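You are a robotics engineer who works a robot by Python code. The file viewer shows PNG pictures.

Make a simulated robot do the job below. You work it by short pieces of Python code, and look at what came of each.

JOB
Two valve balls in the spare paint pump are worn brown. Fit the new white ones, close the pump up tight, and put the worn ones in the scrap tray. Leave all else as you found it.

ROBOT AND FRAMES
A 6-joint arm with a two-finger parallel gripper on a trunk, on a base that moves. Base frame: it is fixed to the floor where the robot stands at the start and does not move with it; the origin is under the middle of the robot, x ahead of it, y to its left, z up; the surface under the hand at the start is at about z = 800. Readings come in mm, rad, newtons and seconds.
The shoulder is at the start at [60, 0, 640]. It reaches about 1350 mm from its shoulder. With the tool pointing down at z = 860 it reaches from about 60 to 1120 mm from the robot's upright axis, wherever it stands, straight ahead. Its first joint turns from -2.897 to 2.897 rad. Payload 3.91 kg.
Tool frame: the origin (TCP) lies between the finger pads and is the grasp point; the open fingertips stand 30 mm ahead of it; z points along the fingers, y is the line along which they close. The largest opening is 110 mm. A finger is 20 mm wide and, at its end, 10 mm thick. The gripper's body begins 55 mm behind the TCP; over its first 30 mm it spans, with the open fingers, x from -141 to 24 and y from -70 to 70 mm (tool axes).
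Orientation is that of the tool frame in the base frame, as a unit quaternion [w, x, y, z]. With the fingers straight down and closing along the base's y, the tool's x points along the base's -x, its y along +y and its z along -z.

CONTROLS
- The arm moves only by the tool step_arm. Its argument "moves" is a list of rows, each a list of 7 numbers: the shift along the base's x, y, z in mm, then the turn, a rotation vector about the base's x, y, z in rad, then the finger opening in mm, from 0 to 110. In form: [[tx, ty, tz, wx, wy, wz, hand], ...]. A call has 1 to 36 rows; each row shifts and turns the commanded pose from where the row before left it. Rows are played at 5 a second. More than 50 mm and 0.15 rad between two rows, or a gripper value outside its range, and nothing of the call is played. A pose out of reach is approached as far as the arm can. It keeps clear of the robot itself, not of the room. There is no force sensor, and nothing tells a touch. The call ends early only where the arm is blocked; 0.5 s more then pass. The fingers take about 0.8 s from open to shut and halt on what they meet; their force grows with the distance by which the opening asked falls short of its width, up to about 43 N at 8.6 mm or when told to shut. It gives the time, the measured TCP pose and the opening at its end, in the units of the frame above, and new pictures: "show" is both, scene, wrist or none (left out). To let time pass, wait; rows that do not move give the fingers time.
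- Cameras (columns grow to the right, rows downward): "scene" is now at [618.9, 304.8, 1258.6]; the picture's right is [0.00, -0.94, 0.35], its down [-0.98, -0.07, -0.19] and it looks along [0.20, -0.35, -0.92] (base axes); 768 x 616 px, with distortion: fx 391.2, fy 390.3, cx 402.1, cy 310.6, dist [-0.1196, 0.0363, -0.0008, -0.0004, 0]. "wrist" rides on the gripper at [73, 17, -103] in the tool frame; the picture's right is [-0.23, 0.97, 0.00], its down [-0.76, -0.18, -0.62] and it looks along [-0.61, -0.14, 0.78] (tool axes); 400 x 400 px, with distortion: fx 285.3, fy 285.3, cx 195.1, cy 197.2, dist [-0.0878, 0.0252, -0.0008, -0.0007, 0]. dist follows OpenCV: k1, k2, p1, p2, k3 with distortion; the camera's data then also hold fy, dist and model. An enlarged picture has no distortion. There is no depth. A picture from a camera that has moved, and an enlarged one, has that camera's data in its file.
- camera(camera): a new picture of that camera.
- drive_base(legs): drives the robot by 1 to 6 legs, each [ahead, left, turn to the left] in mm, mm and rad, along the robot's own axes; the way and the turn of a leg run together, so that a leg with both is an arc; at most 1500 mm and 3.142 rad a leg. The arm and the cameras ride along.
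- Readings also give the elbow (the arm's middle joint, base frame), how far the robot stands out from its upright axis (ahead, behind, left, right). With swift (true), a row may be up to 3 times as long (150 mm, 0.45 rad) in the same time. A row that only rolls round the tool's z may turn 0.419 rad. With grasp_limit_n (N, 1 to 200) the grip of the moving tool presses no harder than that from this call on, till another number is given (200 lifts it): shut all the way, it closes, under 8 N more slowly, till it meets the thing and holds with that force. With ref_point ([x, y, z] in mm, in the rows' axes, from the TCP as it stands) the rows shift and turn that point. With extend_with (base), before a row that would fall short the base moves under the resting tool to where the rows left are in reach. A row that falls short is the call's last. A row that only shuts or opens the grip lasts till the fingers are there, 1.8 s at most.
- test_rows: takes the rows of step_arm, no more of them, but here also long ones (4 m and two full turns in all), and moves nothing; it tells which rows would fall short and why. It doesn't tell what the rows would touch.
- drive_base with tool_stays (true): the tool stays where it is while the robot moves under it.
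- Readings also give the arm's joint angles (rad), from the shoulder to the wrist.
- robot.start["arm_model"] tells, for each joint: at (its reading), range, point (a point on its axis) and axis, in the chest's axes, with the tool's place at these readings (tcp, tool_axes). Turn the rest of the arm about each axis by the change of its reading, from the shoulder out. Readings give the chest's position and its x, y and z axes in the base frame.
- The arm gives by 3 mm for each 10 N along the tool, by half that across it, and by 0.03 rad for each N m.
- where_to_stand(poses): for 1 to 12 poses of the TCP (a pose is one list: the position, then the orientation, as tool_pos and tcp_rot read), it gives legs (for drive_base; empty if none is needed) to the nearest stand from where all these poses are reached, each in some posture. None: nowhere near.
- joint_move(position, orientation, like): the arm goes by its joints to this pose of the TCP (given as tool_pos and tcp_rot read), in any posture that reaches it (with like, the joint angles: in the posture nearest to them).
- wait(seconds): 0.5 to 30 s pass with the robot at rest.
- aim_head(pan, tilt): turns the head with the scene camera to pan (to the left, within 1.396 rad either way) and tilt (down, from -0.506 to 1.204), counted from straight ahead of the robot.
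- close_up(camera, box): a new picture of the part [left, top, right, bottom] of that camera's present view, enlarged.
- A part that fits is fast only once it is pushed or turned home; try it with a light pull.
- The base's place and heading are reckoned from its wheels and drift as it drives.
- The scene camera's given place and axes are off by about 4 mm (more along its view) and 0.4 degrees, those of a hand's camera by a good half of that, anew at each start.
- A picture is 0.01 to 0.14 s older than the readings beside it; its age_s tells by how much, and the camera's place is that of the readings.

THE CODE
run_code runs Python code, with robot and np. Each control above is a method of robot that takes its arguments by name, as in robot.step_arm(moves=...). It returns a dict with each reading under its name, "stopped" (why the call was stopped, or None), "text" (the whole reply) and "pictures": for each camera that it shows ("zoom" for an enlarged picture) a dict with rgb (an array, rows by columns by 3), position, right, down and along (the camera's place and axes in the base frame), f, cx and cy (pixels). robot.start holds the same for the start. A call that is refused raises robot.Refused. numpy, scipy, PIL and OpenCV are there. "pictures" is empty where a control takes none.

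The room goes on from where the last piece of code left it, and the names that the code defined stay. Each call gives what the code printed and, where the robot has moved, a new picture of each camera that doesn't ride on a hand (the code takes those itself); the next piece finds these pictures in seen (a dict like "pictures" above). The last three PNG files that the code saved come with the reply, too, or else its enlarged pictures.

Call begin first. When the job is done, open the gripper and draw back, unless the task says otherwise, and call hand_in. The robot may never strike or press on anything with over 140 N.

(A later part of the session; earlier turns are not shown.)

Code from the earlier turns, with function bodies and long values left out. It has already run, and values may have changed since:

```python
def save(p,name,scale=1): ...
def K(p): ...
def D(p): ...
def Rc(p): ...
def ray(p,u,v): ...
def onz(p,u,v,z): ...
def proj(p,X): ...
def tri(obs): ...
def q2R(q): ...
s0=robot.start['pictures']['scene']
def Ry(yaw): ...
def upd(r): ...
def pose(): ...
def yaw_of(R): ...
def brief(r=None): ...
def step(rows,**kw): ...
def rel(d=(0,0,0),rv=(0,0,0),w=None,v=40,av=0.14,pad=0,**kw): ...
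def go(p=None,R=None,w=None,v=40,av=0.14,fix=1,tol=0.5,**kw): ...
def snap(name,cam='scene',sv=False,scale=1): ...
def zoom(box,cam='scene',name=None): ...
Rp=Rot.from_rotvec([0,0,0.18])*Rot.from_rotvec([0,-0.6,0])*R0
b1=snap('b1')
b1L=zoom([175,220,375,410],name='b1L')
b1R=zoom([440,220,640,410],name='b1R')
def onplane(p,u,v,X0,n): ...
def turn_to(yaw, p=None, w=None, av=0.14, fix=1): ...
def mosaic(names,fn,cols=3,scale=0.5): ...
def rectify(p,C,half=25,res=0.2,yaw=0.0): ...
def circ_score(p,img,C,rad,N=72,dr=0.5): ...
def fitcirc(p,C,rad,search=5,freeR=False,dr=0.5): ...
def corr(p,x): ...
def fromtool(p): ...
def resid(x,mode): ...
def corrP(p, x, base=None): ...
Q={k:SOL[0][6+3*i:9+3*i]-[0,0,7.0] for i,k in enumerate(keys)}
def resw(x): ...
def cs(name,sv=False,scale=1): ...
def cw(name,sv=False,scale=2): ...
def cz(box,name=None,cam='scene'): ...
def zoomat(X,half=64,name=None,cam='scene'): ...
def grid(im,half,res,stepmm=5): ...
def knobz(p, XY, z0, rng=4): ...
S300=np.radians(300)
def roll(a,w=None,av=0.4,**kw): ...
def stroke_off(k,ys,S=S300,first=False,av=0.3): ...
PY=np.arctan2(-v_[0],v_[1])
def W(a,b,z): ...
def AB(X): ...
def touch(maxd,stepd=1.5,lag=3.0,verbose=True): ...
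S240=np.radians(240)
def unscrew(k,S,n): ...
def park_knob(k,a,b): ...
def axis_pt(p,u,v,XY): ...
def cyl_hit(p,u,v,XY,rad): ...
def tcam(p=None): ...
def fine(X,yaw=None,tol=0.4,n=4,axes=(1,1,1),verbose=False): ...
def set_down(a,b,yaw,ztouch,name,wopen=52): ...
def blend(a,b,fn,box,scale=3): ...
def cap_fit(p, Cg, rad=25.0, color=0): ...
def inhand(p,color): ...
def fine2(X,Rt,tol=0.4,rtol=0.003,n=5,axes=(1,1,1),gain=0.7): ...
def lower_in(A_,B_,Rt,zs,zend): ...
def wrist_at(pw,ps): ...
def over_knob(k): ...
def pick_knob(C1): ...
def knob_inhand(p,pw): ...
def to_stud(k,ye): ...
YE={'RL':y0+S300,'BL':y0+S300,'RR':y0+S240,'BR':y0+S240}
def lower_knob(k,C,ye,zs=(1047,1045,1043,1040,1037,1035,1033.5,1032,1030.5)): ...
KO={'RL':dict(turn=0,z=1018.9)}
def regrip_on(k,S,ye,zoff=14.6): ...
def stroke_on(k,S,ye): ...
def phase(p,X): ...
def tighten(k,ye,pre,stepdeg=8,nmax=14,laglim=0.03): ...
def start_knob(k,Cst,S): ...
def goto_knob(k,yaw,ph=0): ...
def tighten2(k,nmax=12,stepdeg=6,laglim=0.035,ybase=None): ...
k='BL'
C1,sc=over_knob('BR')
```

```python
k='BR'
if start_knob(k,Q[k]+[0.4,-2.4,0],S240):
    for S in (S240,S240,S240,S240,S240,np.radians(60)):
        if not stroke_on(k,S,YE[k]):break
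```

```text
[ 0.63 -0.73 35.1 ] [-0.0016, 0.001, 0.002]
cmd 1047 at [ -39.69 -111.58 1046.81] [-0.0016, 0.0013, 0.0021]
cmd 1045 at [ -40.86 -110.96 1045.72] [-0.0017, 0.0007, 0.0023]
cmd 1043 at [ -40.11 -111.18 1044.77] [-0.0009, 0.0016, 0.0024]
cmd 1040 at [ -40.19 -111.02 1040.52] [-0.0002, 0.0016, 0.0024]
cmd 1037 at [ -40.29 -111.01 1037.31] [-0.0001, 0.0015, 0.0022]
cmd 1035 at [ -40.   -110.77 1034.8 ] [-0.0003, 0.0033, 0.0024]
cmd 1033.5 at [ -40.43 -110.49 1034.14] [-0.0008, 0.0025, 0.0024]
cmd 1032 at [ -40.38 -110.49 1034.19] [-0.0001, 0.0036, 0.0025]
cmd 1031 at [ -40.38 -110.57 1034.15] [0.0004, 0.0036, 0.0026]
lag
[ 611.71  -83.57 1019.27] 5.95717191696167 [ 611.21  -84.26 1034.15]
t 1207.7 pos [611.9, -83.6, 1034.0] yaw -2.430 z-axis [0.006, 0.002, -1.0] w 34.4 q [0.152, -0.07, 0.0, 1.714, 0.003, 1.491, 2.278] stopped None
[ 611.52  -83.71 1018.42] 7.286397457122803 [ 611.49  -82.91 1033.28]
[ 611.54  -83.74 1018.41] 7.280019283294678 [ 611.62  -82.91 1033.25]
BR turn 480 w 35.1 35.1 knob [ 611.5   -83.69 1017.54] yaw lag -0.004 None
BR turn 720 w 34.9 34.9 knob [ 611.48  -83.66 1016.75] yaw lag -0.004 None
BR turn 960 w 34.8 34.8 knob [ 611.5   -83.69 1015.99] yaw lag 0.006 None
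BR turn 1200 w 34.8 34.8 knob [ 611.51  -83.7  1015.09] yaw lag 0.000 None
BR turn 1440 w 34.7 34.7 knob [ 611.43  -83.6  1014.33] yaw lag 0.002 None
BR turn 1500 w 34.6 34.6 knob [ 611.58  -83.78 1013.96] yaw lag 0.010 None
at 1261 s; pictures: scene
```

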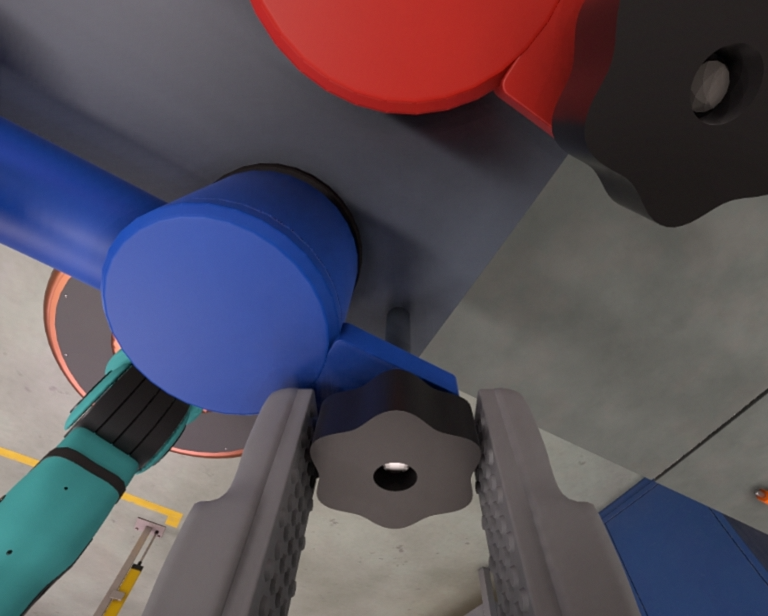

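```python
KO['BL']['ph']=0;KO['BR']['ph']=-2
print(tighten2('BL',nmax=30,stepdeg=6))
print(tighten2('BR',nmax=25,stepdeg=6))
```

```text
BL found [ 571.11  132.82 1014.59] 0
BL 1445 lag 0.011 w 34.8 z 1014.45 phase -5 slip 1 [ 570.94  132.08 1027.82] None
BL 1451 lag 0.009 w 34.8 z 1014.47 phase -11 slip 1 [ 570.92  132.05 1027.84] None
BL 1457 lag 0.005 w 34.8 z 1014.41 phase -17 slip 1 [ 570.74  132.07 1027.74] None
BL 1463 lag 0.007 w 34.8 z 1014.45 phase -23 slip 1 [ 570.66  132.07 1027.76] None
BL 1469 lag 0.008 w 34.8 z 1014.50 phase -29 slip 1 [ 570.62  132.09 1027.78] None
BL 1475 lag 0.006 w 34.8 z 1014.34 phase 25 slip 1 [ 570.45  132.15 1027.69] None
BL 1481 lag 0.008 w 34.8 z 1014.34 phase 19 slip 1 [ 570.39  132.23 1027.76] None
BL 1487 lag 0.009 w 34.8 z 1014.23 phase 13 slip 1 [ 570.37  132.33 1027.69] None
BL 1493 lag 0.008 w 34.8 z 1014.19 phase 7 slip 1 [ 570.27  132.39 1027.66] None
BL 1499 lag 0.010 w 34.8 z 1014.15 phase 1 slip 1 [ 570.24  132.44 1027.65] None
BL 1505 lag 0.013 w 34.8 z 1014.13 phase -5 slip 1 [ 570.21  132.52 1027.64] None
BL 1511 lag 0.016 w 34.8 z 1014.13 phase -11 slip 1 [ 570.12  132.56 1027.62] None
BL 1517 lag 0.010 w 34.8 z 1014.11 phase -17 slip 1 [ 570.16  132.69 1027.64] None
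BL 1523 lag 0.014 w 34.8 z 1014.12 phase -23 slip 1 [ 570.08  132.75 1027.62] None
BL 1528 lag 0.018 w 34.8 z 1014.08 phase -28 slip 2 [ 570.14  132.82 1027.61] None
BL 1534 lag 0.018 w 34.8 z 1014.11 phase 26 slip 2 [ 570.14  132.89 1027.68] None
BL 1540 lag 0.015 w 34.8 z 1013.99 phase 20 slip 2 [ 570.28  133.02 1027.66] None
BL 1544 lag 0.015 w 34.8 z 1013.97 phase 16 slip 4 [ 570.98  132.97 1027.62] None
BL 1545 lag 0.011 w 34.7 z 1014.06 phase 15 slip 9 [ 572.17  132.72 1027.67] None
(np.float64(0.011257790572673176), 9)
BR found [ 611.61  -83.58 1013.82] -1
BR 1505 lag 0.009 w 34.6 z 1014.14 phase -6 slip 1 [ 610.98  -83.66 1028.6 ] None
BR 1511 lag 0.011 w 34.6 z 1014.18 phase -12 slip 1 [ 610.96  -83.7  1028.61] None
BR 1517 lag 0.014 w 34.6 z 1014.18 phase -18 slip 1 [ 610.95  -83.68 1028.61] None
BR 1523 lag 0.009 w 34.6 z 1014.23 phase -24 slip 1 [ 610.89  -83.7  1028.61] None
BR 1529 lag 0.014 w 34.6 z 1014.07 phase -30 slip 1 [ 610.87  -83.66 1028.63] None
BR 1535 lag 0.011 w 34.6 z 1013.94 phase 24 slip 1 [ 610.8   -83.63 1028.54] None
BR 1541 lag 0.018 w 34.6 z 1013.96 phase 18 slip 1 [ 610.8   -83.66 1028.55] None
BR 1547 lag 0.013 w 34.6 z 1013.91 phase 12 slip 1 [ 610.82  -83.61 1028.61] None
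BR 1552 lag 0.016 w 34.7 z 1013.81 phase 7 slip 2 [ 610.9   -83.46 1028.55] None
BR 1552 lag 0.012 w 34.4 z 1013.75 phase 7 slip 8 [ 611.34  -82.97 1028.49] None
BR 1552 lag 0.016 w 33.7 z 1013.87 phase 7 slip 14 [ 611.91  -82.67 1028.51] None
(np.float64(0.015518143646864768), 14)
at 1298 s; pictures: scene
```

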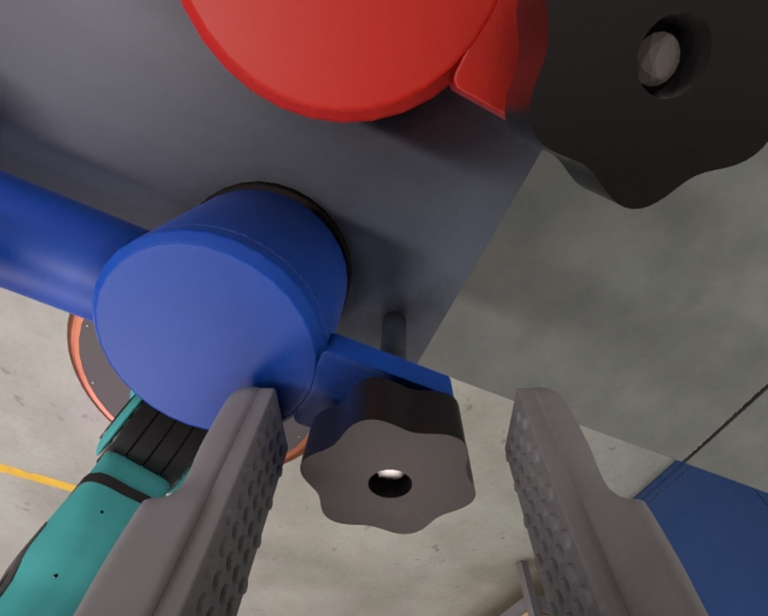

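```python
for kk in ['BL','RL','RR','BR']:
    print(tighten2(kk,nmax=10,stepdeg=5))
rel([0,0,55],v=12)
```

```text
BL found [ 571.45  132.84 1014.18] 15
BL 1549 lag 0.014 w 34.6 z 1014.12 phase 11 slip 1 [ 570.96  132.4  1028.78] None
BL 1553 lag 0.017 w 34.6 z 1014.18 phase 7 slip 2 [ 570.91  132.37 1028.79] None
BL 1558 lag 0.013 w 34.6 z 1014.15 phase 2 slip 2 [ 570.88  132.34 1028.77] None
BL 1563 lag 0.009 w 34.6 z 1014.26 phase -3 slip 2 [ 570.81  132.3  1028.83] None
BL 1566 lag 0.015 w 34.6 z 1014.23 phase -6 slip 4 [ 570.76  132.66 1028.88] None
BL 1566 lag 0.009 w 34.5 z 1014.23 phase -6 slip 9 [ 570.79  133.12 1028.92] None
(np.float64(0.008591803566178058), 9)
RL found [ 650.    147.11 1013.37] 1
RL 1560 lag 0.010 w 34.9 z 1014.01 phase 2 slip 5 [ 649.51  147.06 1028.82] None
RL 1561 lag 0.009 w 34.3 z 1013.96 phase 1 slip 9 [ 649.66  146.4  1028.68] None
(np.float64(0.008515980599316464), 9)
RR found [ 690.3   -69.35 1013.45] -7
RR 1568 lag 0.022 w 34.8 z 1013.83 phase -9 slip 3 [ 689.66  -69.79 1028.24] None
RR 1569 lag 0.011 w 34.7 z 1013.90 phase -10 slip 7 [ 689.62  -69.78 1028.28] None
RR 1570 lag 0.010 w 34.3 z 1013.92 phase -11 slip 11 [ 689.54  -69.5  1028.24] None
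(np.float64(0.00965790879977213), 11)
BR found [ 611.48  -83.64 1014.18] 8
BR 1553 lag 0.023 w 34.9 z 1013.97 phase 7 slip 4 [ 610.77  -83.52 1028.38] None
BR 1553 lag 0.018 w 34.6 z 1014.06 phase 7 slip 9 [ 611.03  -83.26 1028.42] None
(np.float64(0.017908661868952347), 9)
at 1338 s; pictures: scene
```

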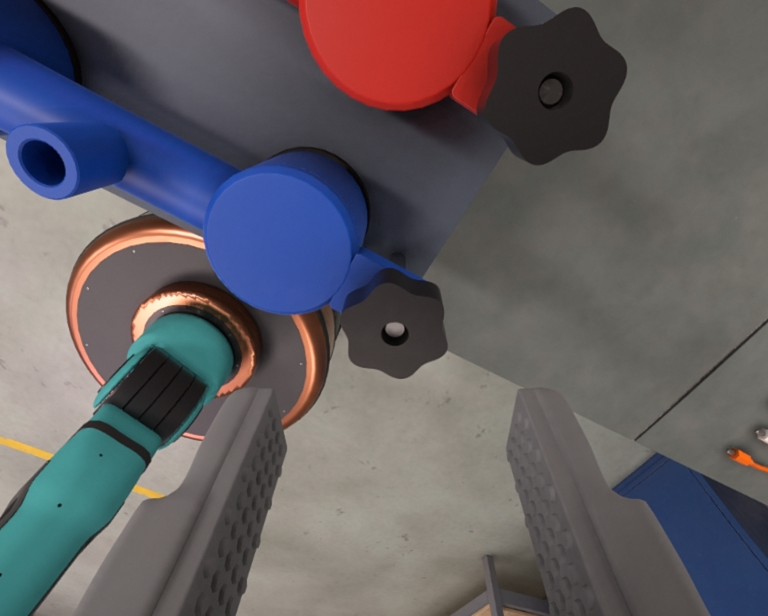

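```python
rel([0,0,60],w=110,v=20)
turn_to(PY,[310,-20,1150],fix=0)
upd(robot.aim_head(pan=0,tilt=-0.5))
go([300,-25,960],Rp,fix=0);go(b1['tool'][0],b1['tool'][1],fix=1);brief()
b2=snap('b2')
b2L=zoom([175,220,375,410],name='b2L');b2R=zoom([440,220,640,410],name='b2R')
mosaic([np.array(b1L['rgb']),np.array(b1R['rgb']),np.array(b2L['rgb']),np.array(b2R['rgb'])],'m.png',cols=2,scale=0.85)
```

```text
t 1347.7 pos [297.6, -23.2, 962.7] yaw 0.171 z-axis [0.554, 0.098, -0.827] w 109.8 q [0.342, -0.845, 0.0, 2.382, 0.318, 1.093, -0.585] stopped None
at 1348 s; pictures: scene, m.png
```

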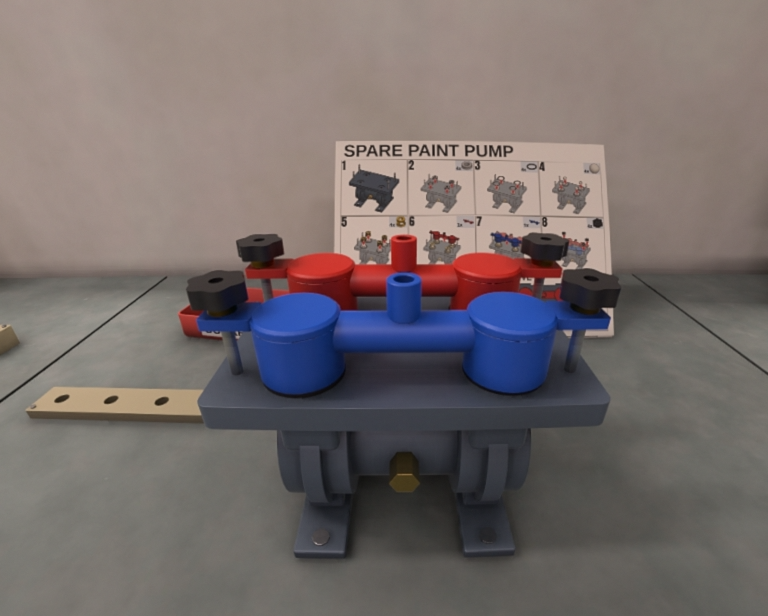

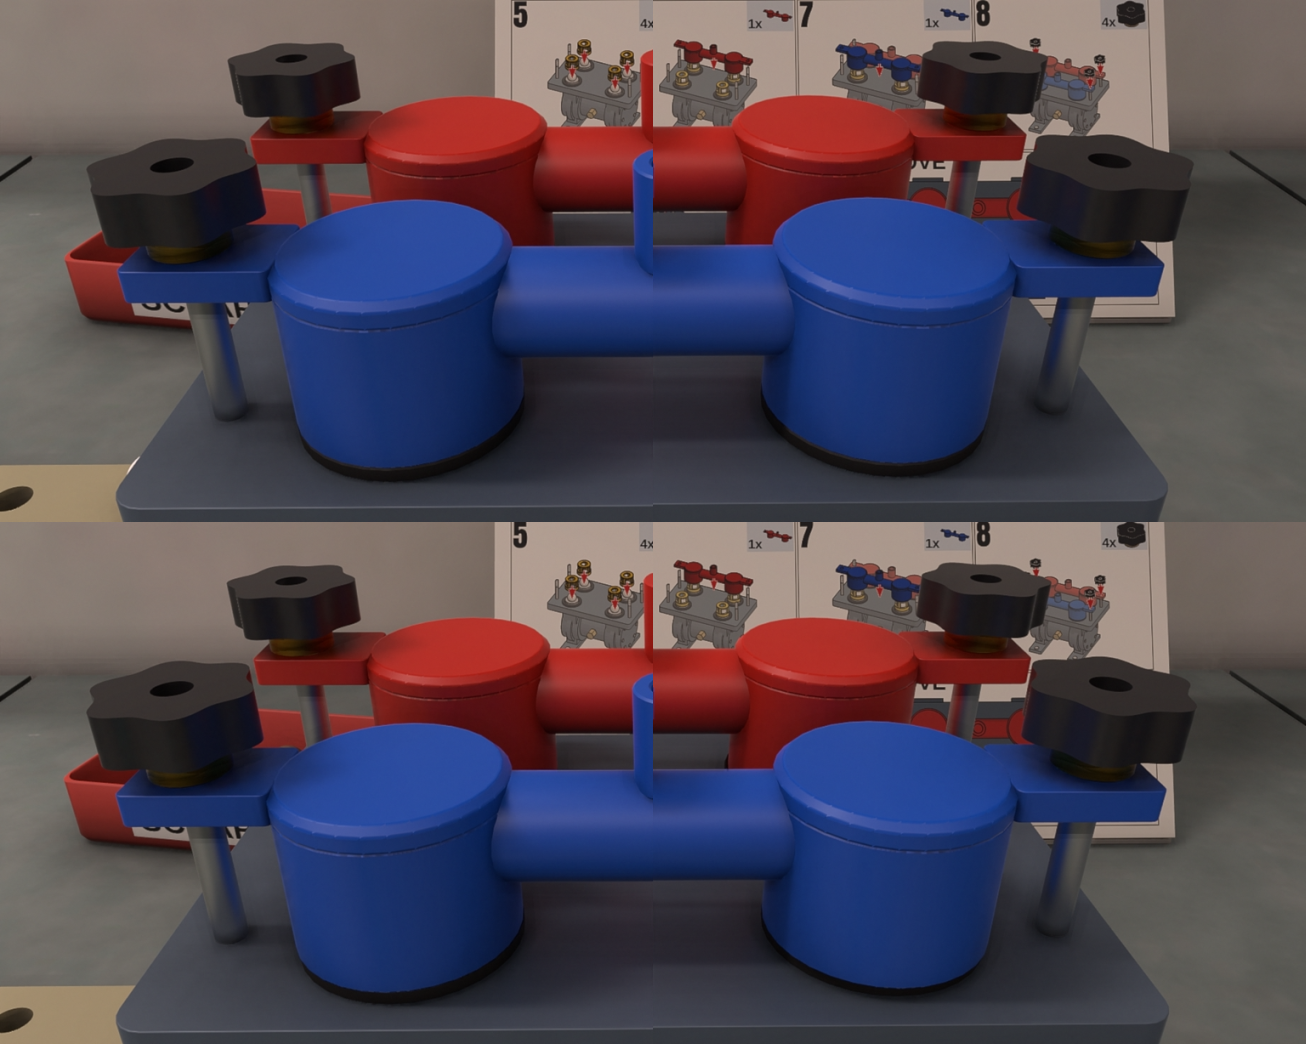

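```python
go([310,-20,1207],0.0,fix=0)
go([490,335.5,1208],0.0,fix=1)
upd(robot.aim_head(pan=-0.361,tilt=-0.201));brief()
upd(robot.wait(seconds=2))
fin=snap('fin')
mosaic([np.array(s0['rgb']),np.array(fin['rgb'])],'m.png',cols=2,scale=0.9)
```

```text
t 1355.6 pos [489.2, 334.8, 1208.7] yaw -0.002 z-axis [0.0, 0.006, -1.0] w 109.8 q [-0.661, -0.04, 0.0, 1.36, 0.002, 1.815, 0.665] stopped None
at 1358 s; pictures: scene, m.png
```

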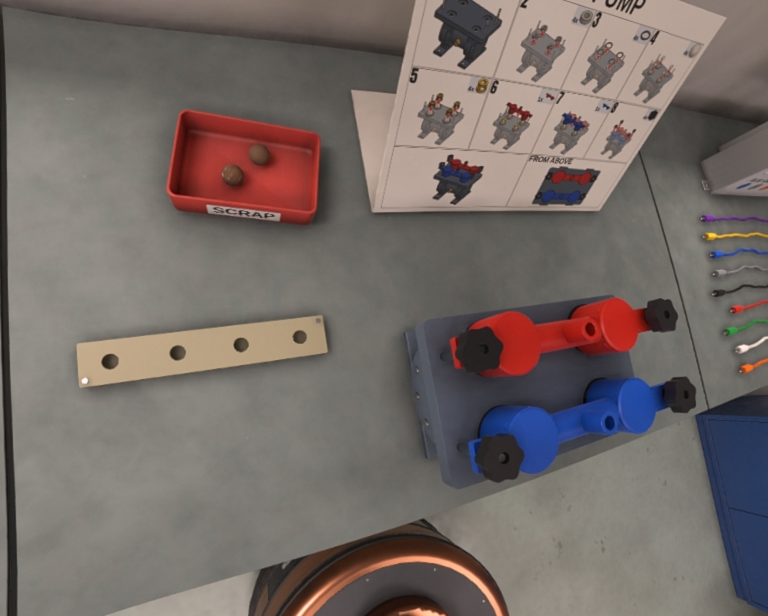

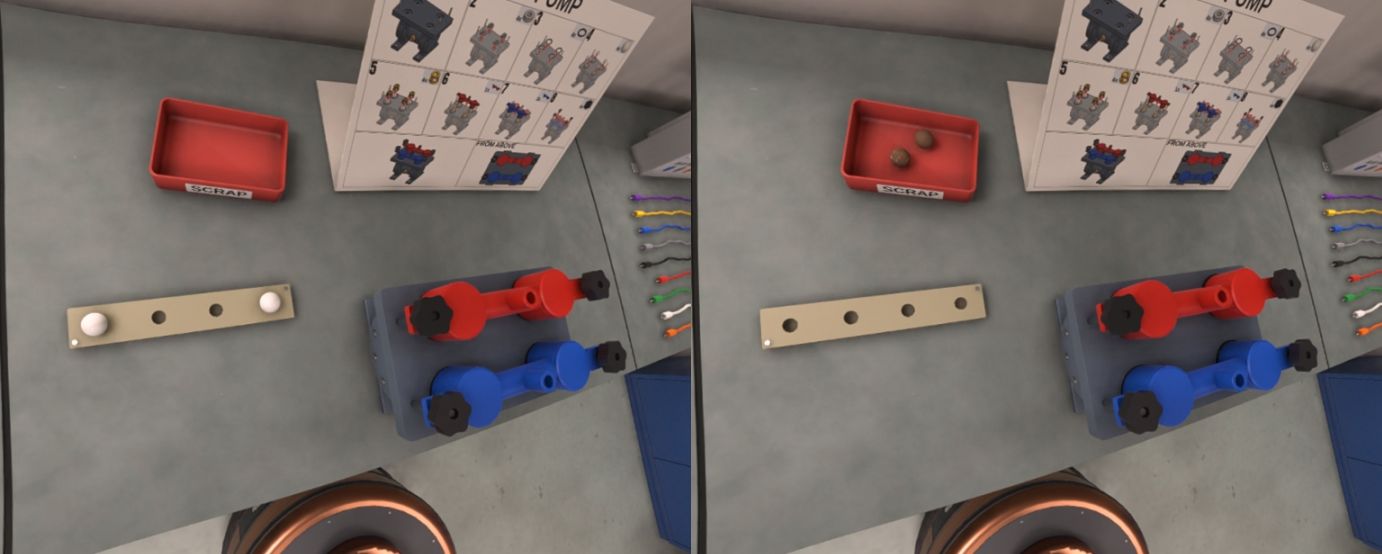

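Request:
hand_in()

```text
Handed in.
```

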